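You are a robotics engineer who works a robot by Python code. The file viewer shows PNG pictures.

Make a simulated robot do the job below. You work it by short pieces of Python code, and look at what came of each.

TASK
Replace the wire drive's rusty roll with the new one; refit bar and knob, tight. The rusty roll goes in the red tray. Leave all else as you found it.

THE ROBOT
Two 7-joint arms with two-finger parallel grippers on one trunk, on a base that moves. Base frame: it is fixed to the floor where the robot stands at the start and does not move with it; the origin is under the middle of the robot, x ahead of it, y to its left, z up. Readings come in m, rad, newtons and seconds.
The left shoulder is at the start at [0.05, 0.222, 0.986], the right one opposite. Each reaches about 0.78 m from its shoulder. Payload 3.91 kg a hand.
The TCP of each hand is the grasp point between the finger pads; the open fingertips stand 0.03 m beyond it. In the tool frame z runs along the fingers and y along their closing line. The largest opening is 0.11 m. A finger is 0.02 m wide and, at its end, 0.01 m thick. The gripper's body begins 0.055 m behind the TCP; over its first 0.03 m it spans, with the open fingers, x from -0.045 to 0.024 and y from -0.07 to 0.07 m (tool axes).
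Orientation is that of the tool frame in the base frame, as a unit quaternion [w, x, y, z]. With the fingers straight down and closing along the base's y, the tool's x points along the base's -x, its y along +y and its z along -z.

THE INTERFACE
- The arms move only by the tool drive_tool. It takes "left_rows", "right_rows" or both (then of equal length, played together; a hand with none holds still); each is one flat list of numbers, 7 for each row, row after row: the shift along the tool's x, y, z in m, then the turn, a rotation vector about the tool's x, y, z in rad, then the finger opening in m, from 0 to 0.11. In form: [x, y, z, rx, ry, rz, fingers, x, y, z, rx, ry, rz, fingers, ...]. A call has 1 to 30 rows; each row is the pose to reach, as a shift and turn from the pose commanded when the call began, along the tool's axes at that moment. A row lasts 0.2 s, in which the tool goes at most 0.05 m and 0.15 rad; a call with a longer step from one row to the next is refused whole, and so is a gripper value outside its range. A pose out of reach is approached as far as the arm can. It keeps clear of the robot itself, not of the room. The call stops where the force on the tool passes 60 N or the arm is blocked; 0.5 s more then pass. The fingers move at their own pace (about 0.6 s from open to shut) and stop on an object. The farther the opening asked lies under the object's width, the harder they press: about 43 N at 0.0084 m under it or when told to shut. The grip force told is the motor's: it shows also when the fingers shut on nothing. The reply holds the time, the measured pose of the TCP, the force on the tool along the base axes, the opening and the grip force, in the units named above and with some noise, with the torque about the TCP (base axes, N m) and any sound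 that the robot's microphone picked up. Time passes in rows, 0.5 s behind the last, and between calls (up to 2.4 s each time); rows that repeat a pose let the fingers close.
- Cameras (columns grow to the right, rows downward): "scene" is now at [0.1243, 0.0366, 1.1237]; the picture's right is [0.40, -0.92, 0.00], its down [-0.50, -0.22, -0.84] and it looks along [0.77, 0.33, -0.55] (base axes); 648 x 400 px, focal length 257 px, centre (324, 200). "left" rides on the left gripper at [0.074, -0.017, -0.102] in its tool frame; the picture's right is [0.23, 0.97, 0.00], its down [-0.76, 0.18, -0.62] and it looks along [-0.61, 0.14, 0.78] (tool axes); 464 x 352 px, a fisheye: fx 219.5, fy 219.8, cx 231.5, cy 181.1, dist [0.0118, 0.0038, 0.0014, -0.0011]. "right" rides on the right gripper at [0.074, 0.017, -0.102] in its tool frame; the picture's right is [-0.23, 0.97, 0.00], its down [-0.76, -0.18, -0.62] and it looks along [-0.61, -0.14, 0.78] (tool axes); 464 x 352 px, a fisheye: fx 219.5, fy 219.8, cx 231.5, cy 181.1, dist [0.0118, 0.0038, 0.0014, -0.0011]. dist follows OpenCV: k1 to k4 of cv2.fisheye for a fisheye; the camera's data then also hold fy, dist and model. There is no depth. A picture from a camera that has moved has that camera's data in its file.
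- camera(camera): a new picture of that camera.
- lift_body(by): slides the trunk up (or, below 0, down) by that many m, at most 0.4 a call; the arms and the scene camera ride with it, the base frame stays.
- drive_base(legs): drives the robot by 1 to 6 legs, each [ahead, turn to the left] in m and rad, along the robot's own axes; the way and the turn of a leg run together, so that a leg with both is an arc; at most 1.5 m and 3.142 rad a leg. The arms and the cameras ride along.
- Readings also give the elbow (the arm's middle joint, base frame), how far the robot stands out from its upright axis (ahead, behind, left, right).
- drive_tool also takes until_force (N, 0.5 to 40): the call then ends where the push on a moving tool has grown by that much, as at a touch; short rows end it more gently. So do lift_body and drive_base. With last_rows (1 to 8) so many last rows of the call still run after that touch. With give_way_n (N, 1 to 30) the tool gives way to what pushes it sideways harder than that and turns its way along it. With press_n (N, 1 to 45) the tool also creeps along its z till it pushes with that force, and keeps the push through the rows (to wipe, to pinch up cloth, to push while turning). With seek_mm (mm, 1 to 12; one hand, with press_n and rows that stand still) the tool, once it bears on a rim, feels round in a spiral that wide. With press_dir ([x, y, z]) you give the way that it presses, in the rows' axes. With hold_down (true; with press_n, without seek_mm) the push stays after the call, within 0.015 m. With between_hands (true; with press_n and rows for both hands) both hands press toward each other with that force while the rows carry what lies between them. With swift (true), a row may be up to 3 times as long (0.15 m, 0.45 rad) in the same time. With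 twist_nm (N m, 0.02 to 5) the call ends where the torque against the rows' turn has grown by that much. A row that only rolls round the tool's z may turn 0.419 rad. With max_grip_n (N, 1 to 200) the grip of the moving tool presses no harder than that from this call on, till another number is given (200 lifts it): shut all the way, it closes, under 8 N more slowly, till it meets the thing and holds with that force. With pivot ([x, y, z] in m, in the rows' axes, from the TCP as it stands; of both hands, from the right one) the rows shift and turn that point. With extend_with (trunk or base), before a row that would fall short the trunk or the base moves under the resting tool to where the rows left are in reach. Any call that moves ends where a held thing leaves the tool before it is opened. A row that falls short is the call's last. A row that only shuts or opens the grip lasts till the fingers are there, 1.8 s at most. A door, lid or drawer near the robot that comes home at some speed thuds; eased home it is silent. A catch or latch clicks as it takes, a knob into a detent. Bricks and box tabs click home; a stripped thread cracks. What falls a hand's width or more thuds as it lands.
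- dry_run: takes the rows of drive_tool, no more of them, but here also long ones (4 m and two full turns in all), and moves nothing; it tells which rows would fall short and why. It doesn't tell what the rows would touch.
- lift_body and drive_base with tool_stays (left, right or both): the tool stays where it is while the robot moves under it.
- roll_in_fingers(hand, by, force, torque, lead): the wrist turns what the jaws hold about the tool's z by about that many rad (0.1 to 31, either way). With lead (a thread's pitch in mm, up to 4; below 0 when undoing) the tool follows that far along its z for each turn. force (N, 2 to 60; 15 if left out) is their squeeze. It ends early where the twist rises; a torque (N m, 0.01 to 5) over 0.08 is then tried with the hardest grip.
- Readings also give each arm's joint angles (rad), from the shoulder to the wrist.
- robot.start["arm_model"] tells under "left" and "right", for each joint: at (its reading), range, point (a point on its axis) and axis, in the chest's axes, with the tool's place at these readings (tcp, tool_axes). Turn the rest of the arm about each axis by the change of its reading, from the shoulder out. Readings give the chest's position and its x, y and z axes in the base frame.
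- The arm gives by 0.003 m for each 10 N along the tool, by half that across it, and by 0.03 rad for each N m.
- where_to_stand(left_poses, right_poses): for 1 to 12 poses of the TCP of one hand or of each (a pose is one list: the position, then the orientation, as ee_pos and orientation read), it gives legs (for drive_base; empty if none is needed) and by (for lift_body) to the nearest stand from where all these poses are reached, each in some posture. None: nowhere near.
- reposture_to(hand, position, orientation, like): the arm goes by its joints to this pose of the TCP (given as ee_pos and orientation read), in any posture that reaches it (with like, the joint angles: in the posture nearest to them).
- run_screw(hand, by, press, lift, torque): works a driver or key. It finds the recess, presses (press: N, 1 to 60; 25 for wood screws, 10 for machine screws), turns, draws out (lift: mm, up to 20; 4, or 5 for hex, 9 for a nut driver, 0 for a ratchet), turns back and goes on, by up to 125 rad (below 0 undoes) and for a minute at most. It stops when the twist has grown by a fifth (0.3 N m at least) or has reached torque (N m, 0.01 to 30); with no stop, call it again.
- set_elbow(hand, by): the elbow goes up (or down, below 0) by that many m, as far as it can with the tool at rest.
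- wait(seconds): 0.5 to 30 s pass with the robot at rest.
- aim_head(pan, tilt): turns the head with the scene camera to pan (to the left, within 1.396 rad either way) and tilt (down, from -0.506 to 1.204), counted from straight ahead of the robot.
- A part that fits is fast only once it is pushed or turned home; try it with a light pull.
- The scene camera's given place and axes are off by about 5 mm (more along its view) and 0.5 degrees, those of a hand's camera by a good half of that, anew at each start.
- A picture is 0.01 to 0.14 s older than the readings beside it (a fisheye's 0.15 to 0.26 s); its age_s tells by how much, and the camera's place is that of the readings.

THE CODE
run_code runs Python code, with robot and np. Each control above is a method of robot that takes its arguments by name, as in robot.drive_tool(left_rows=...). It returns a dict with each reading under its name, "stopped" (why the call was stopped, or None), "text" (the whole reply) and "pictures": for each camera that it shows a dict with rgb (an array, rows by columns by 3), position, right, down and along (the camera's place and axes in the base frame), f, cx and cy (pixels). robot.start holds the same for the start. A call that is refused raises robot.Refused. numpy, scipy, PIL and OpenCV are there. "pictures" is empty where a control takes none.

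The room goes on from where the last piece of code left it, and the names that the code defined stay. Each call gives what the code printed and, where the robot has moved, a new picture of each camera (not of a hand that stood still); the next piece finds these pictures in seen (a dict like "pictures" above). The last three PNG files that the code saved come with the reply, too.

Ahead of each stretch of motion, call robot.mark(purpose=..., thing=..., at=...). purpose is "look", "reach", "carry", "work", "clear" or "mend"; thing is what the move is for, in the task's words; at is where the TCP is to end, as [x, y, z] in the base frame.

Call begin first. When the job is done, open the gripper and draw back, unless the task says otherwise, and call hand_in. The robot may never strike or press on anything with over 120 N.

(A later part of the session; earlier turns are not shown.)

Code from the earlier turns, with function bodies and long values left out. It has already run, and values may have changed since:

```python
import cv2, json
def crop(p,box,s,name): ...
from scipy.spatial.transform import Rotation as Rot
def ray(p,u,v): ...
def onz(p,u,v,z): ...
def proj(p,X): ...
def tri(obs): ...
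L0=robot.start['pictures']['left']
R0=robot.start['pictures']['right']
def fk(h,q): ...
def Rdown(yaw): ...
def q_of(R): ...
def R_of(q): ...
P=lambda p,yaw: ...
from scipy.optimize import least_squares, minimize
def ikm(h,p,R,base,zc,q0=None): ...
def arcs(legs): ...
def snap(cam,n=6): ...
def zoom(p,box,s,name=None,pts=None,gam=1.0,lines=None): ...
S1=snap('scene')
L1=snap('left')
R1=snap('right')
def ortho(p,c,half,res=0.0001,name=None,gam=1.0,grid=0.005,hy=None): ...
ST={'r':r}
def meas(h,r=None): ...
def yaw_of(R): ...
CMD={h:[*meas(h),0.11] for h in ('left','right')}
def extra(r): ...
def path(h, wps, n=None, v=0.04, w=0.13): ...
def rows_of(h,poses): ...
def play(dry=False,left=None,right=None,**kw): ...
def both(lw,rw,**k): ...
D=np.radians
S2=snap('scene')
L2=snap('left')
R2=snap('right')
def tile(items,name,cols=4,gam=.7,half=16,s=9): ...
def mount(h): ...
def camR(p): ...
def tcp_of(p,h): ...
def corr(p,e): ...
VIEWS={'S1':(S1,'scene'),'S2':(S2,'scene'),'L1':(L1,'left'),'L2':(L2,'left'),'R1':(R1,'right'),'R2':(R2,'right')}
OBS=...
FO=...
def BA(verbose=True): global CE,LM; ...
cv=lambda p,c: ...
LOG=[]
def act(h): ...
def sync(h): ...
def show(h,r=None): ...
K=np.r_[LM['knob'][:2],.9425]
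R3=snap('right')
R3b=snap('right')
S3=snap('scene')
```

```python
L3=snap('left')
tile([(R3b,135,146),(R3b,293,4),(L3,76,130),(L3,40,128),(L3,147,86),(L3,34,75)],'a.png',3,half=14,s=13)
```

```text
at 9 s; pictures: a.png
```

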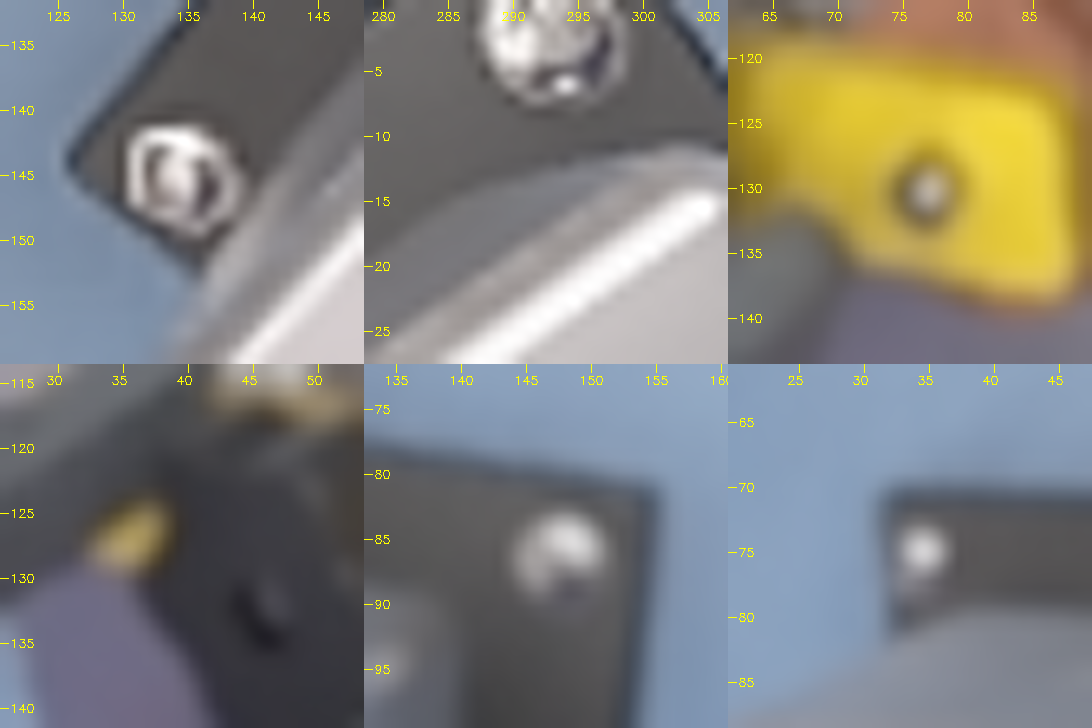

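```python
VIEWS['R3']=(R3b,'right');VIEWS['L3']=(L3,'left')
OBS['knob'].update(R3=(232.3,159.3),L3=(45.8,131.3));OBS['knob'].pop('L2')
OBS['pinL'].update(R3=(279.5,109.2),L3=(76.8,130.2));OBS['bFR'].update(R3=(134.7,145.4),L3=(34.5,75.8));OBS['bFL'].update(R3=(293,2.2),L3=(147.6,86.5))
FO+=[('R3','right','R3',1,1,.0461,263.7,125),('R3','right','R3',1,-1,.0461,195.3,140)]
VS={'R2':.001,'L2':.001}
def BA(verbose=True,sv=.0003):
    names=list(OBS);X0=[tri([(VIEWS[k][0],*uv) for k,uv in OBS[n].items()])[0] for n in names]
    ci={'scene':0,'left':1,'right':2};hv=[k for k in VIEWS if VIEWS[k][1]!='scene'];nh=len(hv)
    def res(x,det=False):
        E=x[:18].reshape(3,6);fw,fz,fo=x[18:21];DV=x[21:21+6*nh].reshape(-1,6);X=x[21+6*nh:].reshape(-1,3)
        N={k:(corr(p,DV[hv.index(k)]) if k in hv else p) for k,(p,c) in VIEWS.items()}
        V={k:corr(N[k],E[ci[c]]) for k,(p,c) in VIEWS.items()};o=[];lab=[]
        for n,Xn in zip(names,X):
            for k,uv in OBS[n].items(): o.append((proj(V[k],Xn)[0]-uv)/.25);lab.append((n,k))
        for k,h,hk,sx,sy,op,u,v in FO:
            a,B=tcp_of(N[hk],h);o.append((proj(V[k],a+B@[sx*fw,sy*(op/2+fo),fz])[0]-[u,v])/.4);lab.append(('f',k,sx,sy))
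        if det: return lab,o
        sg=np.array([[.004,.004,.006,.008,.008,.008],[.0025]*3+[.005]*3,[.0025]*3+[.005]*3])
        sd=np.array([[VS.get(k,sv)]*3+[VS.get(k,sv)*3]*3 for k in hv])
        return np.r_[np.ravel(o),(E/sg).ravel(),(fw-.01)/.001,(fz-.03)/.0005,fo/.0005,(DV/sd).ravel()]
    s=least_squares(res,np.r_[np.zeros(18),.01,.03,0,np.zeros(6*nh),np.ravel(X0)],x_scale=.001,loss='soft_l1',f_scale=2,max_nfev=25)
    C=np.sqrt(np.diag(np.linalg.inv(s.jac.T@s.jac)))
    global CE,LM,DVV
    CE={c:s.x[6*i:6*i+6] for c,i in ci.items()};LM=dict(zip(names,s.x[21+6*nh:].reshape(-1,3)));DVV=dict(zip(hv,s.x[21:21+6*nh].reshape(-1,6)))
    if verbose:
        print('cost',2*s.cost,len(s.fun)-len(s.x),'fingers',s.x[18:21]);[print(c,(CE[c]*1000).round(2)) for c in CE];[print(c,(DVV[c]*1000).round(2)) for c in DVV]
        for n,sd in zip(names,C[21+6*nh:].reshape(-1,3)): print(n,LM[n],(sd*1000).round(2))
        print([(l,o.round(1)) for l,o in zip(*res(s.x,True)) if np.abs(o).max()>2])
BA()
a,B=tcp_of(corr(R3b,DVV['R3']),'right');print('knob in tool',B.T@(LM['knob']-a),'world',LM['knob']-a)
def fingers(a,B,op):
    L=[]
    for s in (1,-1):
        y=s*(op/2+.0005)
        L.append([a+B@v for v in ([.0095,y,-.02],[.0095,y,.03],[-.0095,y,.03],[-.0095,y,-.02])])
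        L.append([a+B@v for v in ([.0095,y,.03],[.0095,y+s*.009,.03],[-.0095,y+s*.009,.03],[-.0095,y,.03])])
    return L
zoom(S3,(235,90,335,165),11,'a.png',gam=.7,lines=[proj(cv(S3,'scene'),l) for l in fingers(a,B,.0461)]);
```

```text
cost 53.946107997874236 102 fingers [0.0095 0.0302 0.0008]
scene [-2.44  0.2   1.75  4.88  5.65  0.1 ]
left [-0.4   2.07 -0.97  2.32 -3.56 -0.05]
right [-0.33  2.93 -1.55  1.46 -0.24  1.37]
L1 [-0.06  0.1   0.01 -0.28 -0.05  0.19]
L2 [-0.32 -0.71  0.43 -0.55  0.32 -0.1 ]
R1 [ 0.02 -0.04  0.01  0.14 -0.08  0.01]
R2 [-0.99  0.4  -0.62  1.92  1.06 -0.51]
R3 [ 0.15 -0.05  0.07 -0.16  0.09 -0.06]
L3 [ 0.01 -0.03 -0.12  0.41 -0.2  -0.06]
pinL [0.6976 0.0511 0.9095] [0.4  0.3  0.78]
pinR [ 0.6949 -0.0324  0.9091] [0.43 0.35 0.81]
knob [0.6961 0.0093 0.9283] [0.38 0.31 0.77]
new [ 0.7042 -0.2601  0.8512] [0.72 0.6  1.17]
gFL [ 0.6525 -0.2173  0.8318] [0.65 0.53 1.11]
gFR [ 0.6499 -0.299   0.8316] [0.73 0.69 1.28]
gBL [ 0.7341 -0.2203  0.832 ] [0.84 0.58 1.25]
gBR [ 0.7312 -0.3017  0.8322] [0.92 0.77 1.41]
bFL [0.6549 0.1252 0.8289] [0.5  0.4  0.91]
bFR [ 0.6476 -0.1034  0.8286] [0.53 0.46 0.87]
[(('knob', 'L3'), array([-0.1,  3.8]))]
knob in tool [-0.0018 -0.0002  0.0132] world [ 0.0015 -0.001  -0.0132]
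at 9 s; pictures: a.png
```

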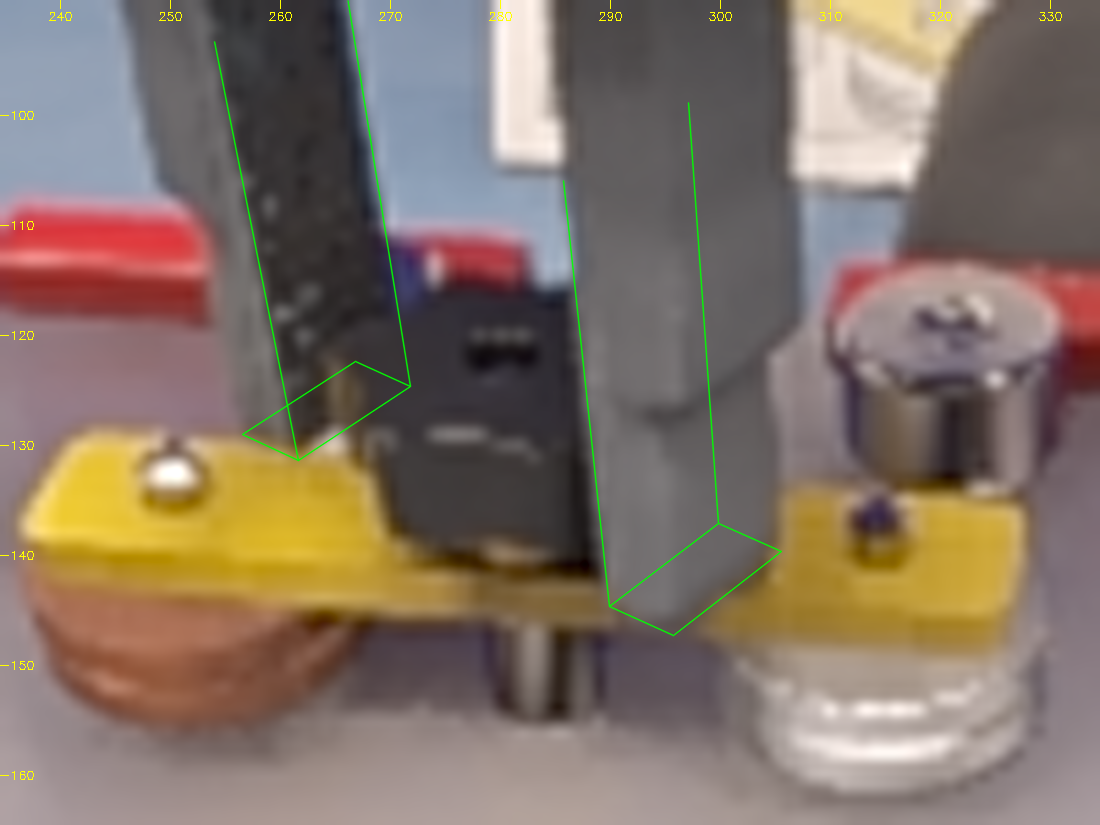

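```python
OBS['knob'].pop('L3')
def tilt(zx,zy): return Rot.from_rotvec([zy,-zx,0]).as_matrix()
CMD['right'][0]=np.array([.6946,.0103,.9416]);CMD['right'][1]=tilt(.0043,.005)@Rdown(D(-30));print(CMD['right'][1][:,2])
K=np.array([.6961,.0093,.9435])
robot.mark(purpose="reach",thing="knob",at=list(K))
Rk=Rdown(D(-30))
play(right=[(K,Rk,.043),(K,Rk,.039),(K,Rk,0.0)])
R4=snap('right');zoom(R4,(170,85,310,215),8,'a.png',gam=.7,pts=proj(cv(R4,'right'),list(LM.values())));
```

```text
[ 0.0043  0.005  -1.    ]
right t 9.6 p [0.6956 0.01   0.9445] (read-p [ 0.9 -1.7 -0.3] ) yaw -30.04 z [-0.0044 -0.0046] F [-0.7, -0.8, 0.8] T [-0.12, 0.09, 0.02] op 0.0369 g 42.6 | stop: None
["right joints allow a turn about the tool's z of: [2.793, -1.745]"]
at 10 s; pictures: scene, right, a.png
```

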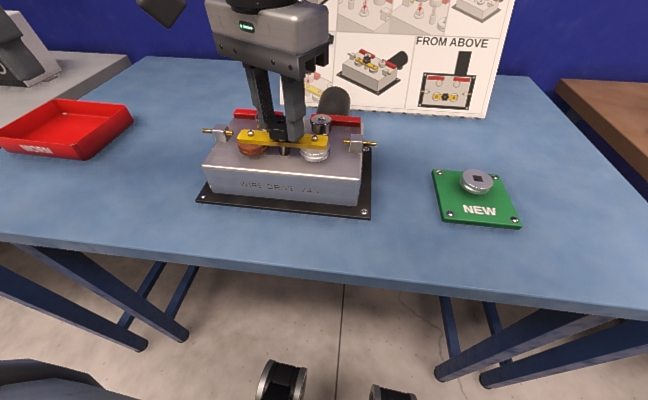

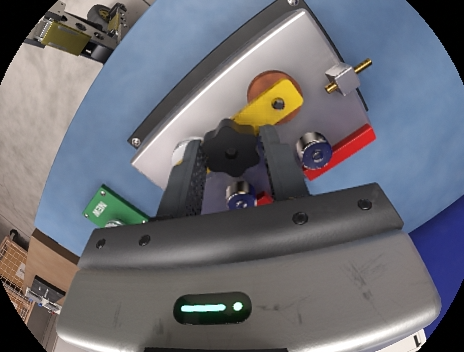

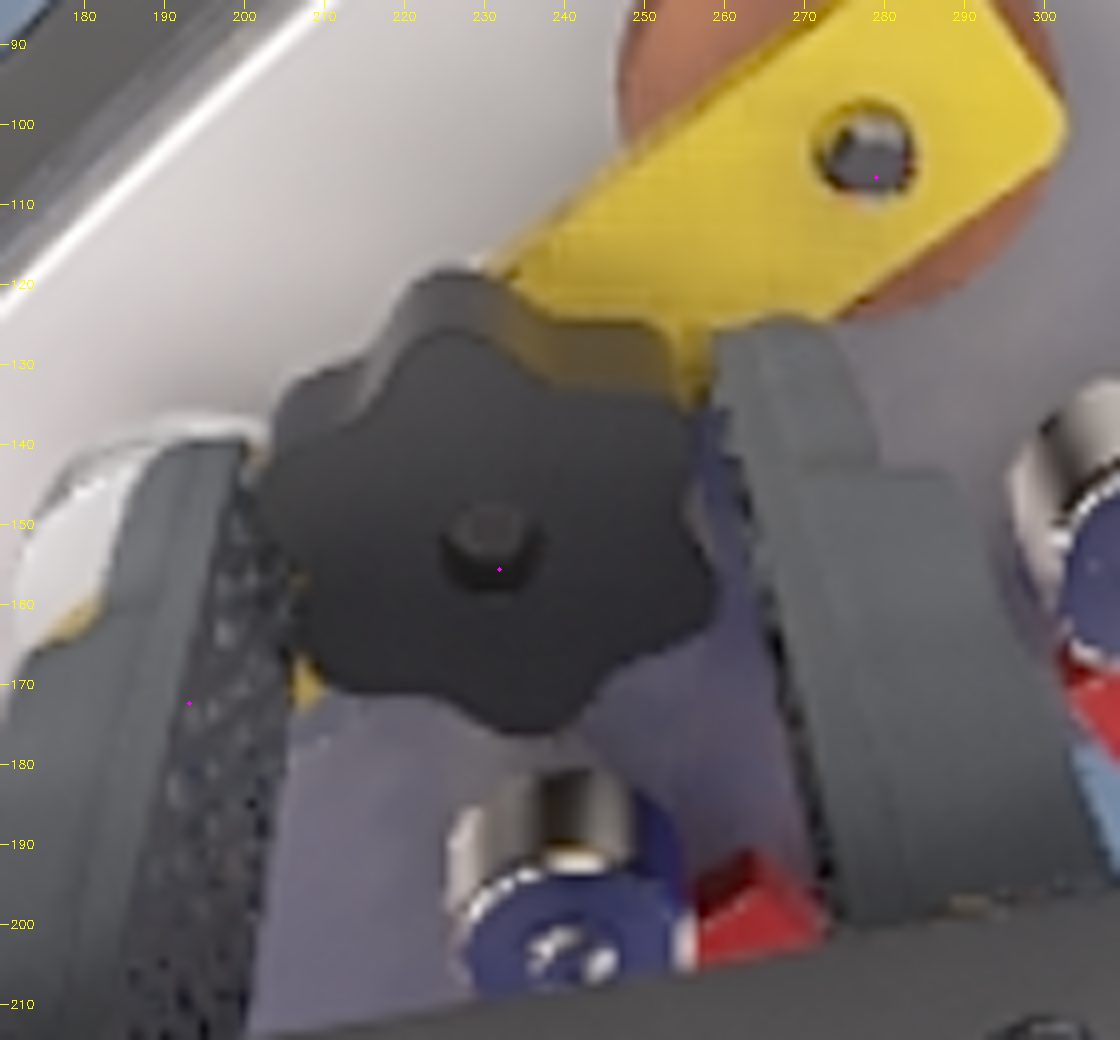

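```python
def rest(*hs,t=.5):
    ST['r']=robot.wait(seconds=t)
    for h in hs: show(h)
rest('right')
R4=snap('right');S4=snap('scene');zoom(R4,(170,85,310,215),8,'a.png',gam=.7,pts=proj(cv(R4,'right'),list(LM.values())));
a,B=tcp_of(R4,'right')
zoom(S4,(235,90,335,165),11,'b.png',gam=.7,lines=[proj(cv(S4,'scene'),l) for l in fingers(a,B,ST['r']['right_opening'])]);
```

```text
right t 10.1 p [0.6957 0.01   0.9445] (read-p [ 0.8 -1.7 -0.3] ) yaw -30.04 z [-0.0044 -0.0048] F [-1.7, -1.1, -0.4] T [-0.04, 0.05, -0.02] op 0.0369 g 42.8 | stop: None
at 10 s; pictures: scene, a.png, b.png
```

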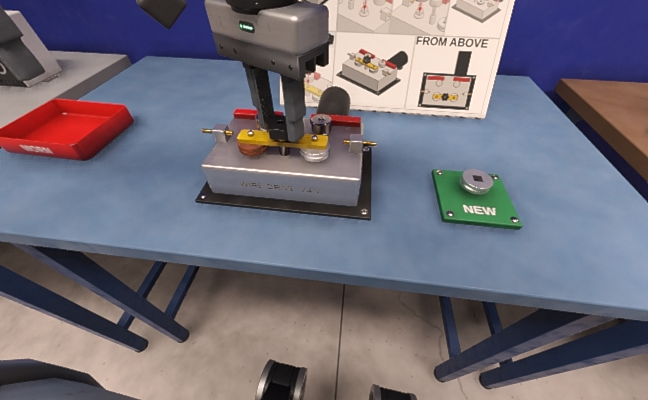

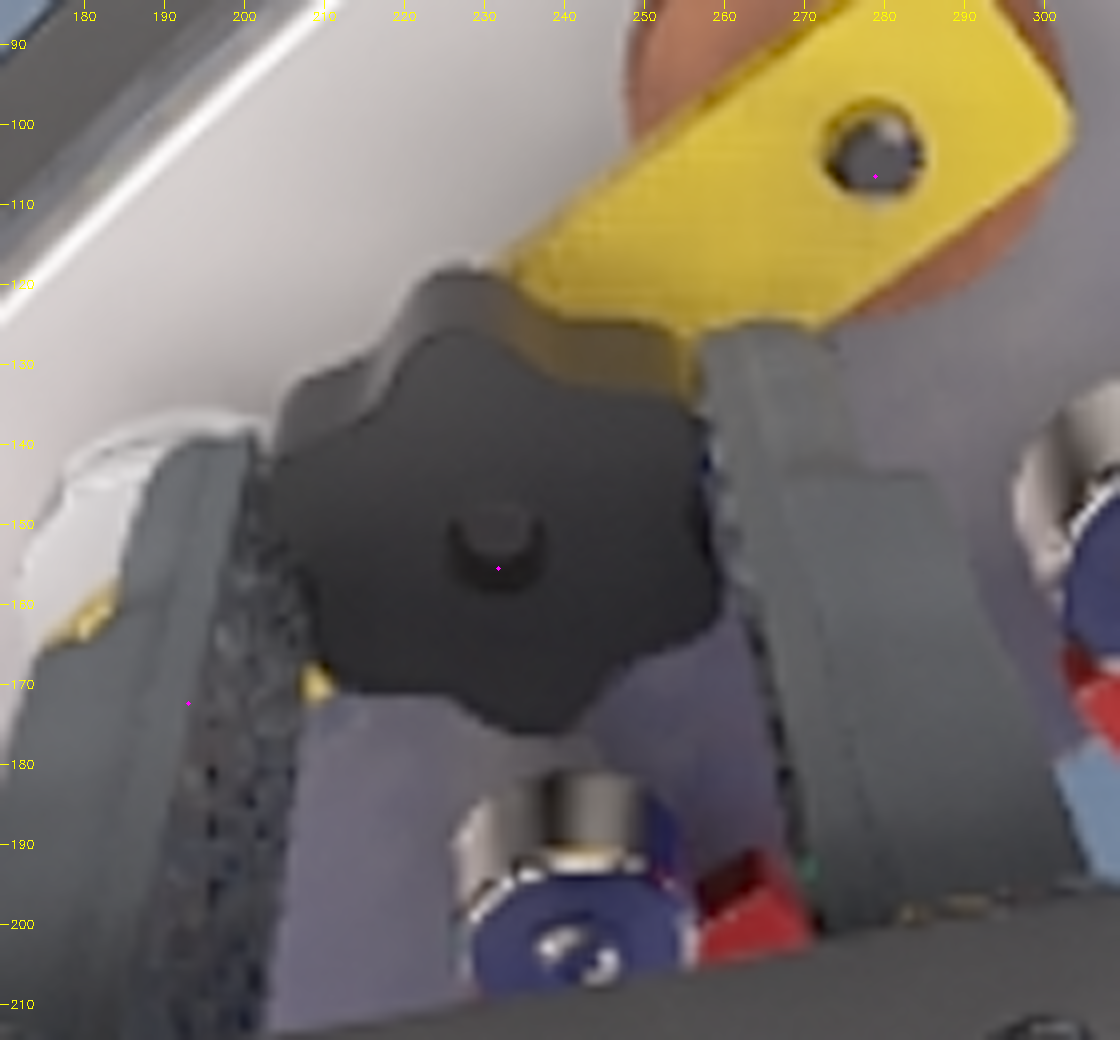

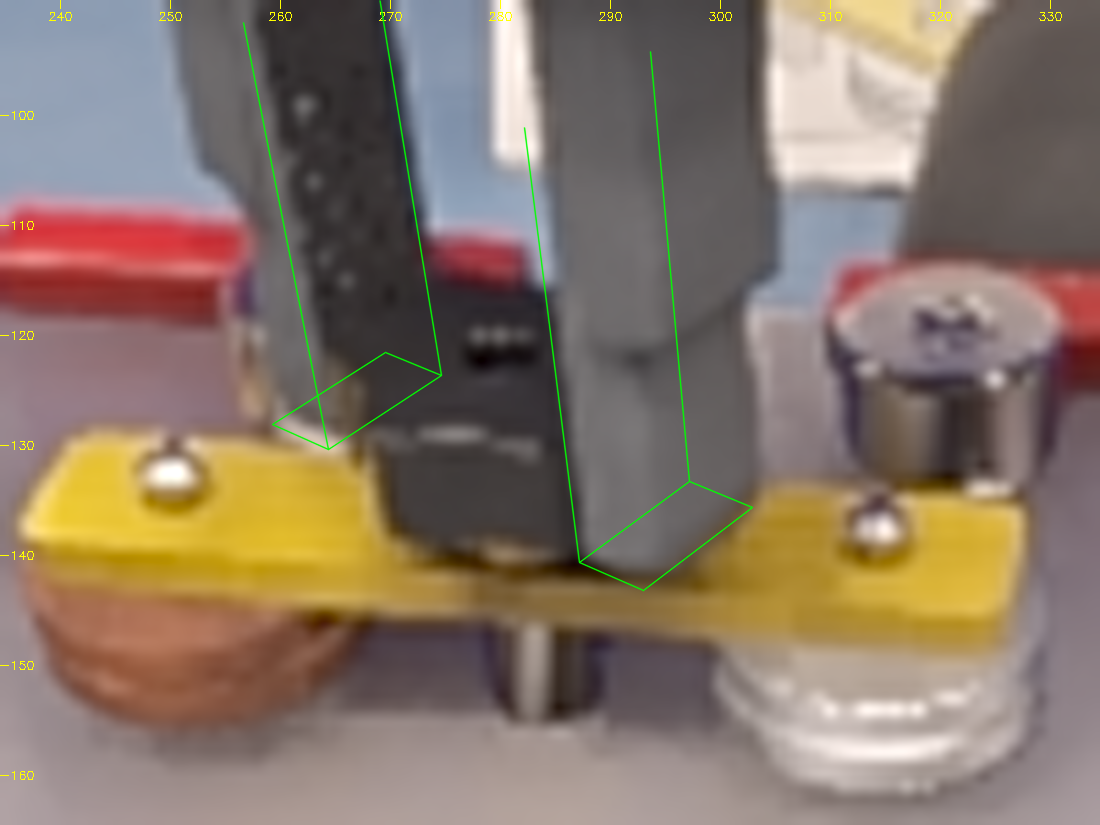

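```python
def track(pa,uv,pb,uvb,half=7,srch=6):
    S=8
    A=cv2.getRectSubPix(np.asarray(pa['rgb'],np.float32),(2*half+1,)*2,tuple(map(float,uv)))
    Bm=cv2.getRectSubPix(np.asarray(pb['rgb'],np.float32),(2*(half+srch)+1,)*2,tuple(map(float,uvb)))
    m=cv2.matchTemplate(cv2.resize(Bm,None,fx=S,fy=S,interpolation=cv2.INTER_CUBIC),cv2.resize(A,None,fx=S,fy=S,interpolation=cv2.INTER_CUBIC),cv2.TM_CCOEFF_NORMED)
    _,mx,_,l=cv2.minMaxLoc(m);return (uvb[0]+l[0]/S-srch,uvb[1]+l[1]/S-srch),mx
VIEWS['R4']=(R4,'right');VIEWS['S4']=(S4,'scene');VIEWS['S3']=(S3,'scene')
for n in ('knob','pinL','bFR'):
    uv,mx=track(R3b,OBS[n]['R3'],R4,proj(cv(R4,'right'),LM[n])[0]);print(n,uv,mx);OBS[n]['R4']=uv
for l in LOG: print(l[0],l[1],'cam z',l[3][:2,2],'read z',l[5][:2,2],'fk z',(Rot.from_euler('z',-.1072).as_matrix()@fk(l[0],l[6])[1])[:2,2],Rot.from_euler('z',-.1072).as_matrix()@fk(l[0],l[6])[0]+[.3028,-.0738,.9855])
tile([(R3b,101,196),(R3b,86,216),(R4,103,192),(R4,88,213),(R4,113,224),(R4,292,3)],'a.png',3,half=14,s=13)
```

```text
knob (np.float64(231.5486186825642), np.float64(153.31370671648324)) 0.9611527323722839
pinL (np.float64(278.70656008711717), np.float64(103.67709461796592)) 0.9194950461387634
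bFR (np.float64(136.2347341739893), np.float64(141.55334837271397)) 0.9559367299079895
right 7.0 cam z [-0.0043 -0.0036] read z [-0.001  -0.0039] fk z [-0.0016 -0.0025] [0.6953 0.0091 0.9851]
left 7.0 cam z [-0.0017 -0.0011] read z [0. 0.] fk z [-0.0015 -0.0002] [0.6312 0.2477 1.0289]
right 8.3 cam z [0.0046 0.0069] read z [0.0054 0.0048] fk z [0.0072 0.0031] [0.693  0.0115 0.9397]
right 8.8 cam z [0.0046 0.0071] read z [0.0054 0.0048] fk z [0.0057 0.0055] [0.6935 0.0111 0.9403]
left 8.8 cam z [-0.0003 -0.0013] read z [ 0.002 -0.   ] fk z [-0.0001 -0.0017] [0.6315 0.2474 1.0289]
right 9.6 cam z [-0.0044 -0.0046] read z [-0.0021 -0.0077] fk z [-0.0026 -0.0043] [0.6957 0.0107 0.9434]
right 10.1 cam z [-0.0044 -0.0048] read z [-0.0021 -0.0077] fk z [-0.0028 -0.0069] [0.696 0.01  0.943]
at 10 s; pictures: a.png
```

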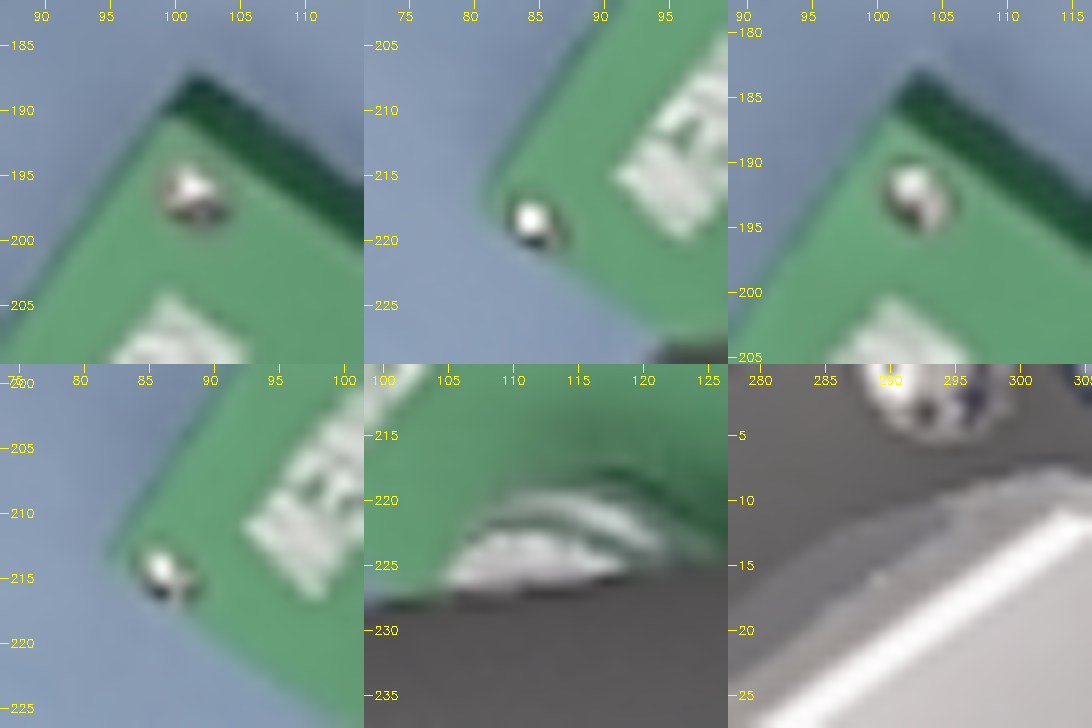

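```python
OBS['gFL'].update(R3=(101.5,196.5),R4=(103.1,192.6));OBS['gFR'].update(R3=(84.8,218.7),R4=(86.4,214.8));OBS['bFL']['R4']=(293.3,.2)
VS={'R2':.001,'L2':.001}
BA(sv=.0007)
for k in ('R3','R4'):
    a,B=tcp_of(corr(VIEWS[k][0],DVV[k]),'right');print(a,B[:,2],'knob in tool',B.T@(LM['knob']-a),'world',LM['knob']-a)
```

```text
cost 48.90443166322568 116 fingers [0.0095 0.0302 0.0008]
scene [-2.56  0.38  1.65  4.21  4.59  1.93]
left [-0.62  2.   -0.77  2.2  -2.24  0.73]
right [-0.45  3.31 -1.42  3.9   0.47  1.27]
L1 [-0.02  0.13 -0.22  0.17  0.1   1.  ]
L2 [-0.19 -0.71  0.29 -0.12  0.11 -0.18]
R1 [ 0.1  -0.09  0.09  0.32 -0.57  0.68]
R2 [-0.76  0.16 -0.63  2.36  0.56 -0.38]
R3 [ 0.38 -0.48 -0.07 -0.62  0.21 -1.08]
L3 [ 0.14 -0.27 -0.23  0.91 -0.62  0.18]
R4 [ 0.29  1.06  0.51 -0.46  0.71  0.  ]
pinL [0.6973 0.0515 0.9094] [0.51 0.44 0.85]
pinR [ 0.6948 -0.032   0.9088] [0.54 0.48 0.88]
knob [0.6961 0.0096 0.9282] [0.49 0.44 0.84]
new [ 0.704  -0.26    0.8502] [0.9  0.85 1.37]
gFL [ 0.6523 -0.2171  0.8307] [0.79 0.75 1.25]
gFR [ 0.6495 -0.2987  0.8307] [0.89 0.97 1.46]
gBL [ 0.7339 -0.22    0.8311] [1.01 0.8  1.44]
gBR [ 0.731  -0.3016  0.8311] [1.12 1.05 1.64]
bFL [0.6545 0.1257 0.829 ] [0.64 0.54 1.02]
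bFR [ 0.6473 -0.103   0.8282] [0.68 0.61 1.04]
[]
[0.6946 0.0107 0.9414] [ 0.0047  0.0063 -1.    ] knob in tool [-0.0019 -0.0003  0.0132] world [ 0.0016 -0.0011 -0.0132]
[0.6968 0.0095 0.9448] [-0.0037 -0.0047 -1.    ] knob in tool [ 0.0006 -0.0002  0.0166] world [-0.0007  0.0001 -0.0166]
at 10 s; pictures: none, as the robot has not moved
```

```python
robot.mark(purpose="work",thing="knob",at=list(K))
y=D(-30);tmax=0
for i in range(8):
    y+=.02
    r=play(right=[(K,Rdown(y),0.0)])
    t=abs(r['right_wrist_torque'][2])
    if t<tmax-.03 or (i>2 and t<tmax+.02): break
    tmax=max(t,tmax)
R5=snap('right');zoom(R5,(170,85,310,215),8,'a.png',gam=.7);
```

```text
right t 10.6 p [0.6974 0.0093 0.9447] (read-p [-0.9 -1.  -0.5] ) yaw -29.08 z [-0.0049 -0.0049] F [-1.0, -0.6, 0.4] T [-0.04, 0.0, -0.11] op 0.0369 g 42.8 | stop: None
["right joints allow a turn about the tool's z of: [2.967, -1.571]"]
right t 11.0 p [0.6967 0.01   0.9443] (read-p [-0.2 -1.7 -0.1] ) yaw -27.81 z [-0.0035 -0.0049] F [0.3, -0.6, -0.1] T [0.02, -0.03, -0.11] op 0.0369 g 42.7 | stop: None
["right joints allow a turn about the tool's z of: [2.967, -1.571]"]
right t 11.4 p [0.697  0.0104 0.9448] (read-p [-0.5 -2.1 -0.6] ) yaw -26.66 z [-0.0045 -0.0035] F [-1.2, 0.3, 0.1] T [0.02, -0.01, -0.04] op 0.0369 g 42.5 | stop: None
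["right joints allow a turn about the tool's z of: [2.967, -1.571]"]
at 11 s; pictures: scene, right, a.png
```

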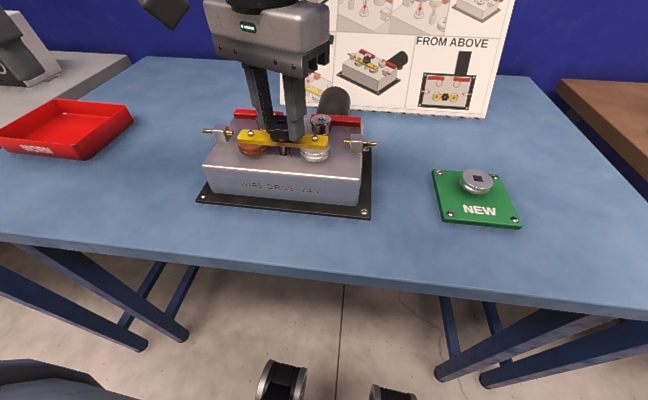

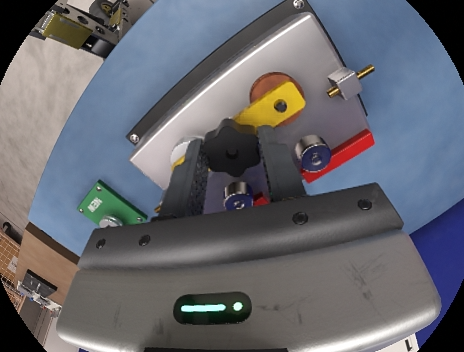

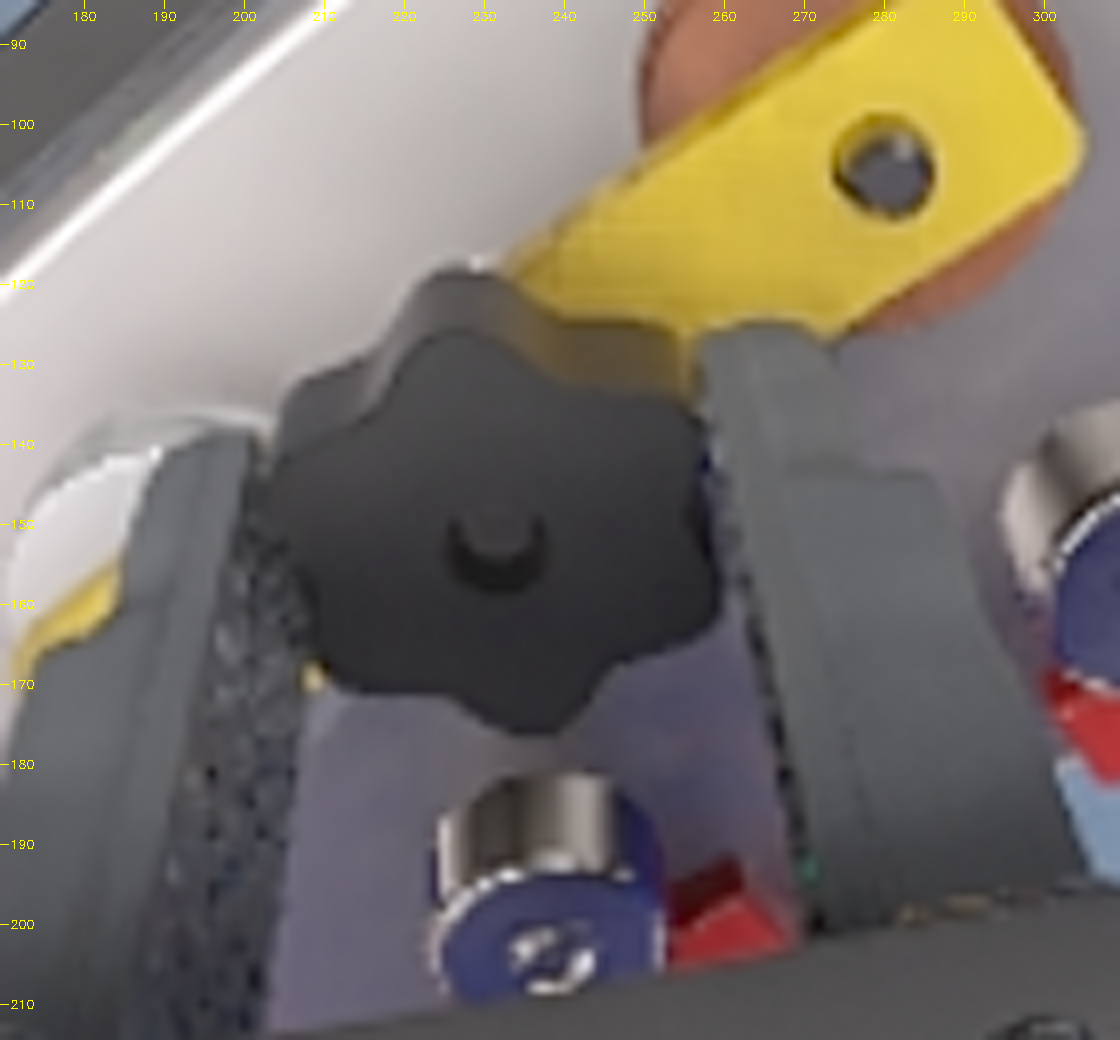

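```python
robot.mark(purpose="work",thing="knob",at=[K[0],K[1],K[2]+.003])
r=robot.roll_in_fingers(hand='right',by=-12.6,force=20,torque=0.5,lead=-1.25);ST['r']=r
print(r['text']);show('right')
R5=snap('right');S5=snap('scene');L5=snap('left')
zoom(R5,(170,85,310,215),8,'a.png',gam=.7);zoom(S5,(235,90,335,165),11,'b.png',gam=.7);
```

```text
time: 40.8
left_ee_pos: [0.6322, 0.2461, 1.0303]
left_orientation: [0.001, 0.001, 1.0, 0.0]
left_wrist_force: [0.7, -0.4, 0.3]
left_mean force: [-0.23, 0.2, -0.33]
left_wrist_torque: [0.02, 0.0, 0.02]
left_opening: 0.0587
left_grip_force: 0.1
left_joint angles: [2.951, 1.262, -2.288, 1.95, -0.995, 2.014, -2.361]
left_elbow: [0.4376, 0.413, 1.0859]
right_ee_pos: [0.6952, 0.0104, 0.9472]
right_orientation: [0.004, 0.215, 0.977, -0.003]
right_wrist_force: [0.4, -0.9, -0.9]
right_mean force: [-0.36, -0.27, -2.08]
right_wrist_torque: [0.02, -0.01, 0.01]
right_opening: 0.0569
right_grip_force: 0.2
right_joint angles: [1.89, -0.176, -1.429, 1.215, -1.307, 1.758, -1.377]
right_elbow: [0.6103, -0.258, 1.0825]
trunk travel left (down, up): [-0.228, 0.255]
robot x, y, heading: [0.3048, -0.0744, -0.108]
stands out: [0.429, 0.293, 0.57, 0.293]
chest position: [0.3032, -0.0736, 0.9854]
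chest axes: [[0.9943, -0.1069, 0.0], [0.1069, 0.9943, 0.0], [0.0, 0.0, 1.0]]
head pan, tilt: [0.201, 0.852]
fingers rolled: -12.601
strokes: 5
right t 40.8 p [0.6964 0.0101 0.9486] (read-p [-1.2  0.3 -1.4] ) yaw -24.79 z [ 0.0047 -0.0044] F [0.4, -0.9, -0.9] T [0.02, -0.01, 0.01] op 0.0569 g 0.2 | stop: None
at 41 s; pictures: scene, right, a.png, b.png
```

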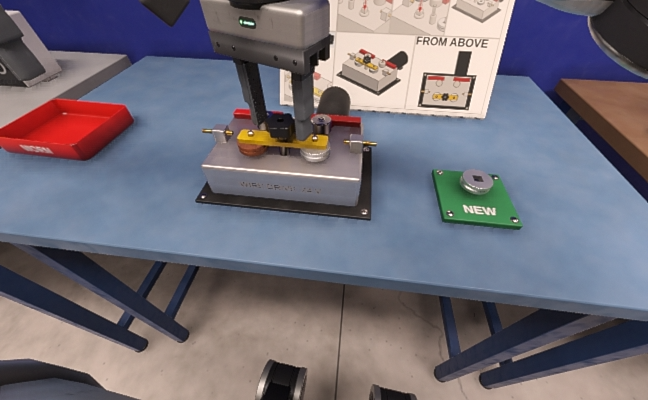

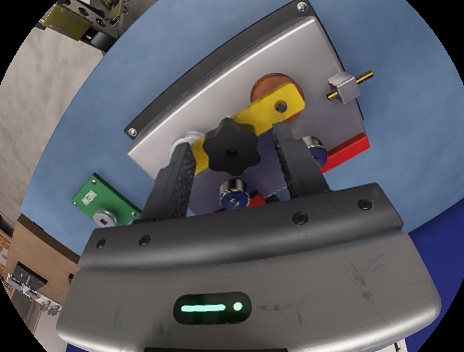

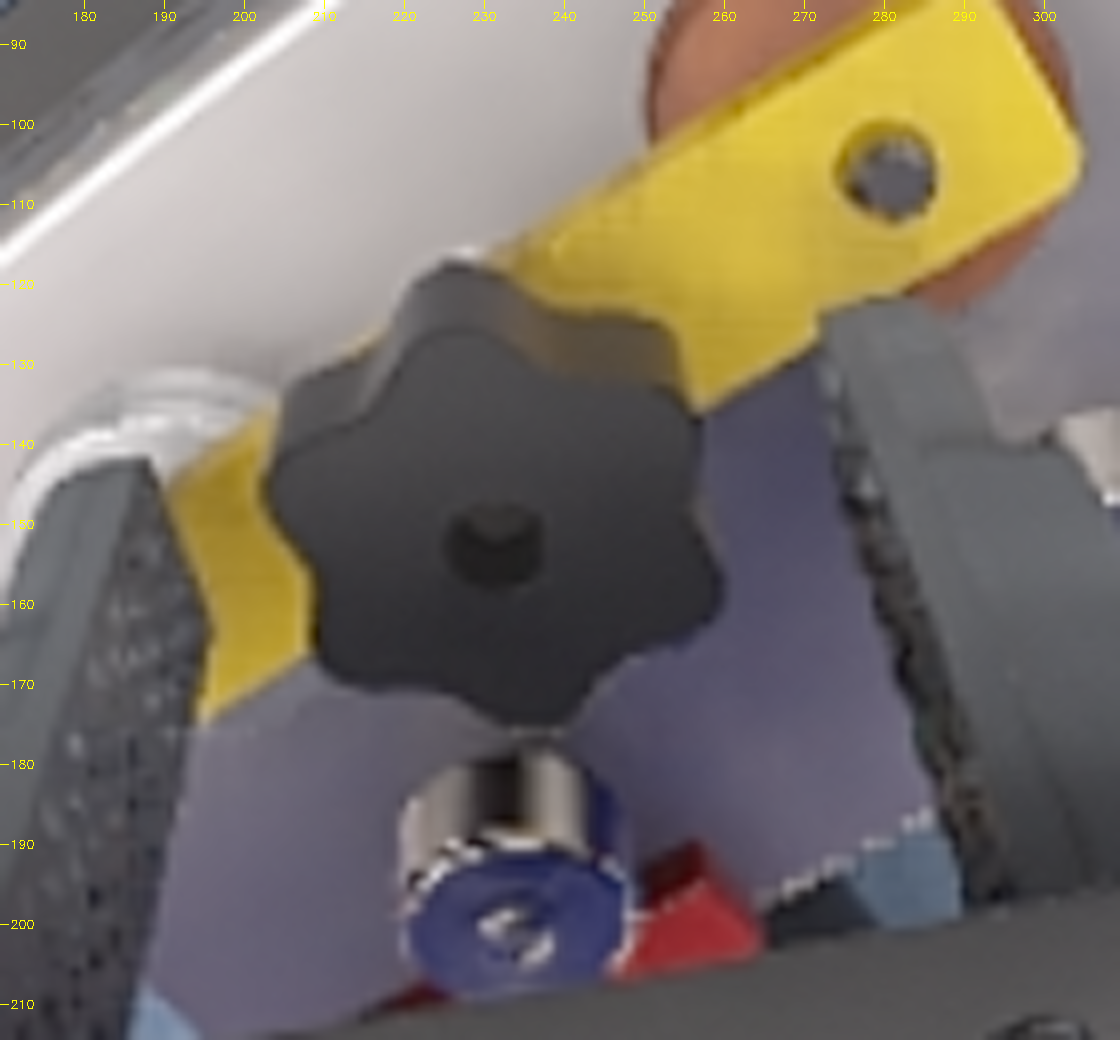

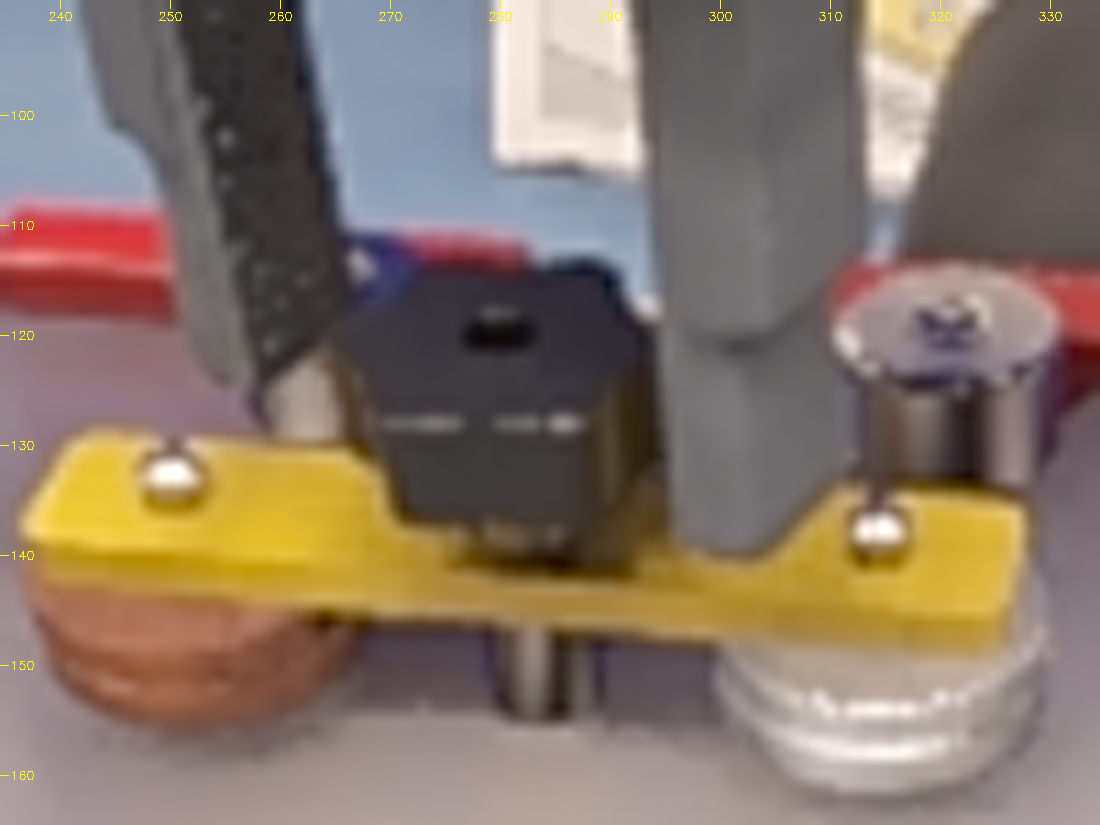

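```python
robot.mark(purpose="work",thing="knob",at=[K[0],K[1],K[2]+.009])
r=robot.roll_in_fingers(hand='right',by=-31,force=20,lead=-1.25);ST['r']=r
print(extra(r),r['right_joint angles'],r['right_elbow']);show('right')
R6=snap('right');S6=snap('scene');L6=snap('left')
zoom(R6,(170,85,310,215),8,'a.png',gam=.7);zoom(S6,(235,90,335,165),11,'b.png',gam=.7);
```

```text
['fingers rolled: -13.788', 'strokes: 5', 'stopped: it has come off its thread and is still held'] [1.871, -0.176, -1.381, 1.208, -1.337, 1.792, -2.604] [0.6142, -0.2583, 1.0763]
right t 73.3 p [0.6966 0.0097 0.9554] (read-p [-0.4  0.3 -0.7] ) yaw 45.58 z [-0.0004  0.0044] F [1.0, -0.2, -0.5] T [0.02, 0.01, 0.03] op 0.0365 g 20.4 | stop: it has come off its thread and is still held
at 73 s; pictures: scene, right, a.png, b.png
```

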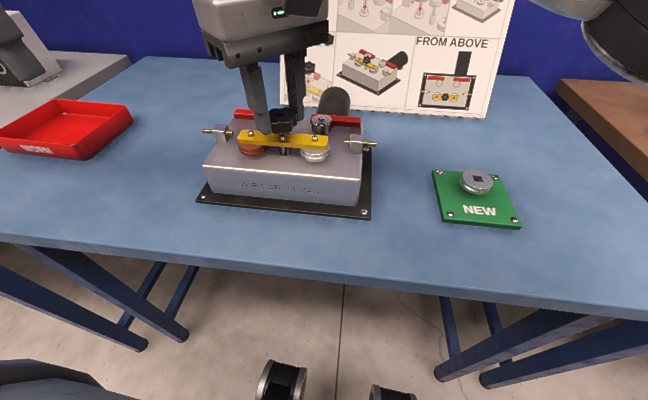

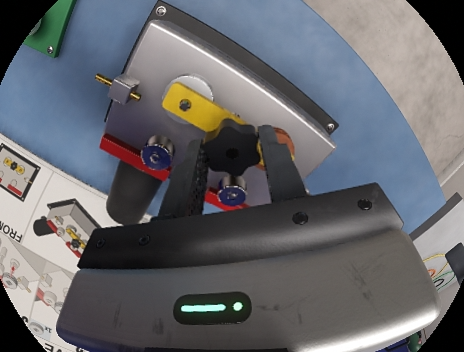

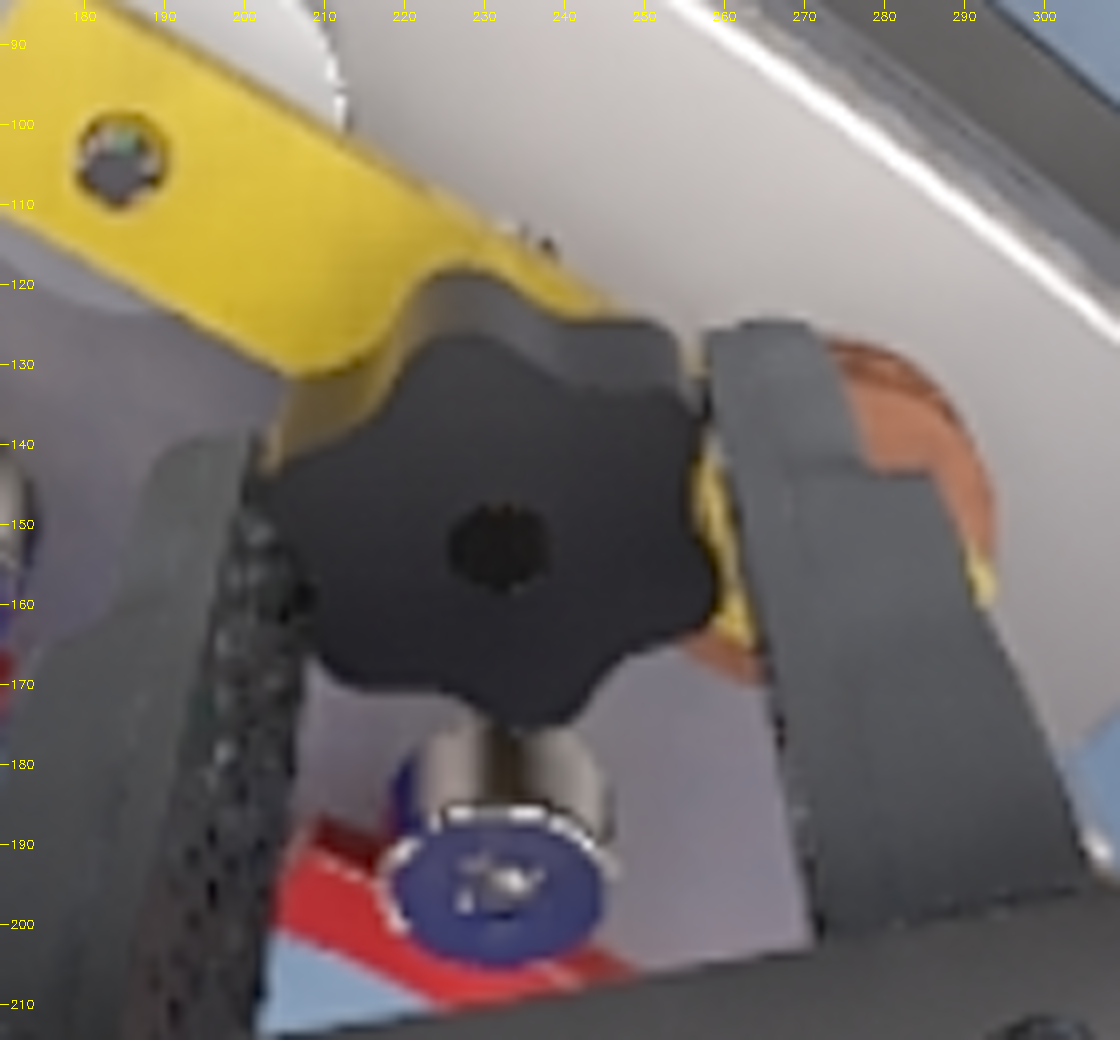

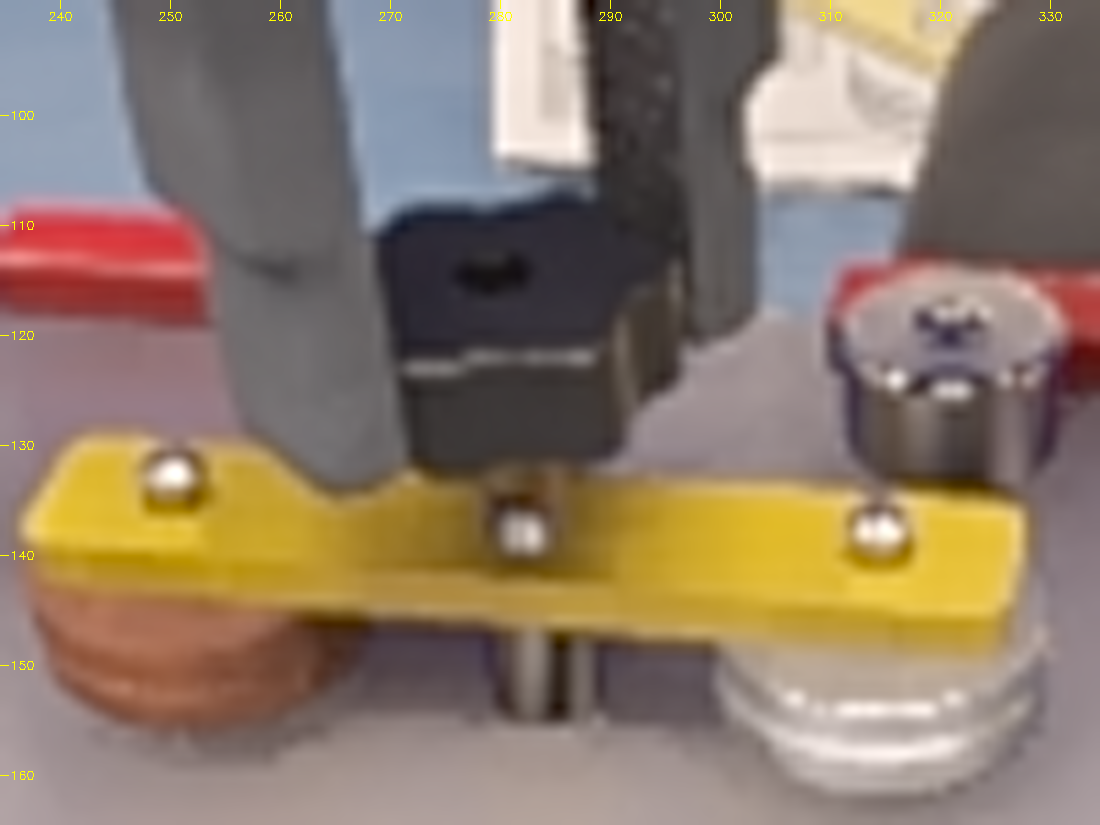

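```python
KNOB_OFF=dict(r=ST['r'],R=R6,S=S6)
def circ(c,r,n=48):
    t=np.linspace(0,2*np.pi,n+1);return np.array(c)+np.stack([r*np.cos(t),r*np.sin(t),0*t],1)
def rect(c,hx,hy,yaw,n=8):
    Rz=Rot.from_euler('z',yaw).as_matrix();C=[(hx,hy),(-hx,hy),(-hx,-hy),(hx,-hy),(hx,hy)];o=[]
    for i in range(4):
        for t in np.linspace(0,1,n): o.append(np.array(c)+Rz@np.r_[np.array(C[i])*(1-t)+np.array(C[i+1])*t,0])
    return np.array(o)
def V(k):
    p,c=VIEWS[k];return cv(corr(p,DVV[k]) if k in DVV else p,c)
def samp(p,uv):
    uv=np.asarray(uv,np.float32).reshape(-1,2)
    from scipy.ndimage import map_coordinates
    return np.stack([map_coordinates(np.asarray(p['rgb'],float)[...,c],[uv[:,1],uv[:,0]],order=1,mode='nearest') for c in range(3)],1)
def edges(p,X,N,fn=None,rng=3.0,minc=12):
    # X points on the model outline, N outward 3D normals; returns sub-pixel edge pixels
    out=[]
    for x,n in zip(X,N):
        u=proj(p,x)[0];t=np.cross([0,0,1],n) if abs(n[2])<.9 else np.array([0,1,0]);tt=proj(p,x+t*1e-4)[0]-u;tt/=np.linalg.norm(tt);nn=np.array([tt[1],-tt[0]])
        if nn@(proj(p,x+n*1e-4)[0]-u)<0: nn=-nn
        s=np.arange(-rng-1,rng+1.01,.1);c=np.mean([samp(p,u+s[:,None]*nn+k*tt) for k in (-.7,0,.7)],0)
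        g=(fn(c[:-20])-fn(c[20:])) if fn else np.linalg.norm(c[20:]-c[:-20],axis=1)
        ss=s[10:-10];i=np.argmax(g)
        if g[i]<minc or i<2 or i>len(g)-3: out.append([np.nan]*2);continue
        w=np.clip(g-.6*g[i],0,None)*(np.abs(ss-ss[i])<1.6);out.append(u+nn*(w@ss)/w.sum())
    return np.array(out)
yel=lambda c:(c[:,0]+c[:,1])/2-c[:,2]
YB=D(-1.78);Cb=np.array([.6961,.0097,.9075])
for k,box,nm in (('S1',(220,95,350,180),'a.png'),('R2',(170,55,310,185),'b.png'),('L2',(15,95,115,170),'c.png')):
    ls=[rect(Cb,.0115,.0575,YB),rect(Cb-[0,0,.006],.0115,.0575,YB),circ([.6974,.0517,.897],.02),circ([.6974,.0517,.885],.02)]
    zoom(VIEWS[k][0],box,8 if k!='L2' else 11,nm,gam=.7,lines=[proj(V(k),l) for l in ls])
```

```text
at 73 s; pictures: a.png, b.png, c.png
```

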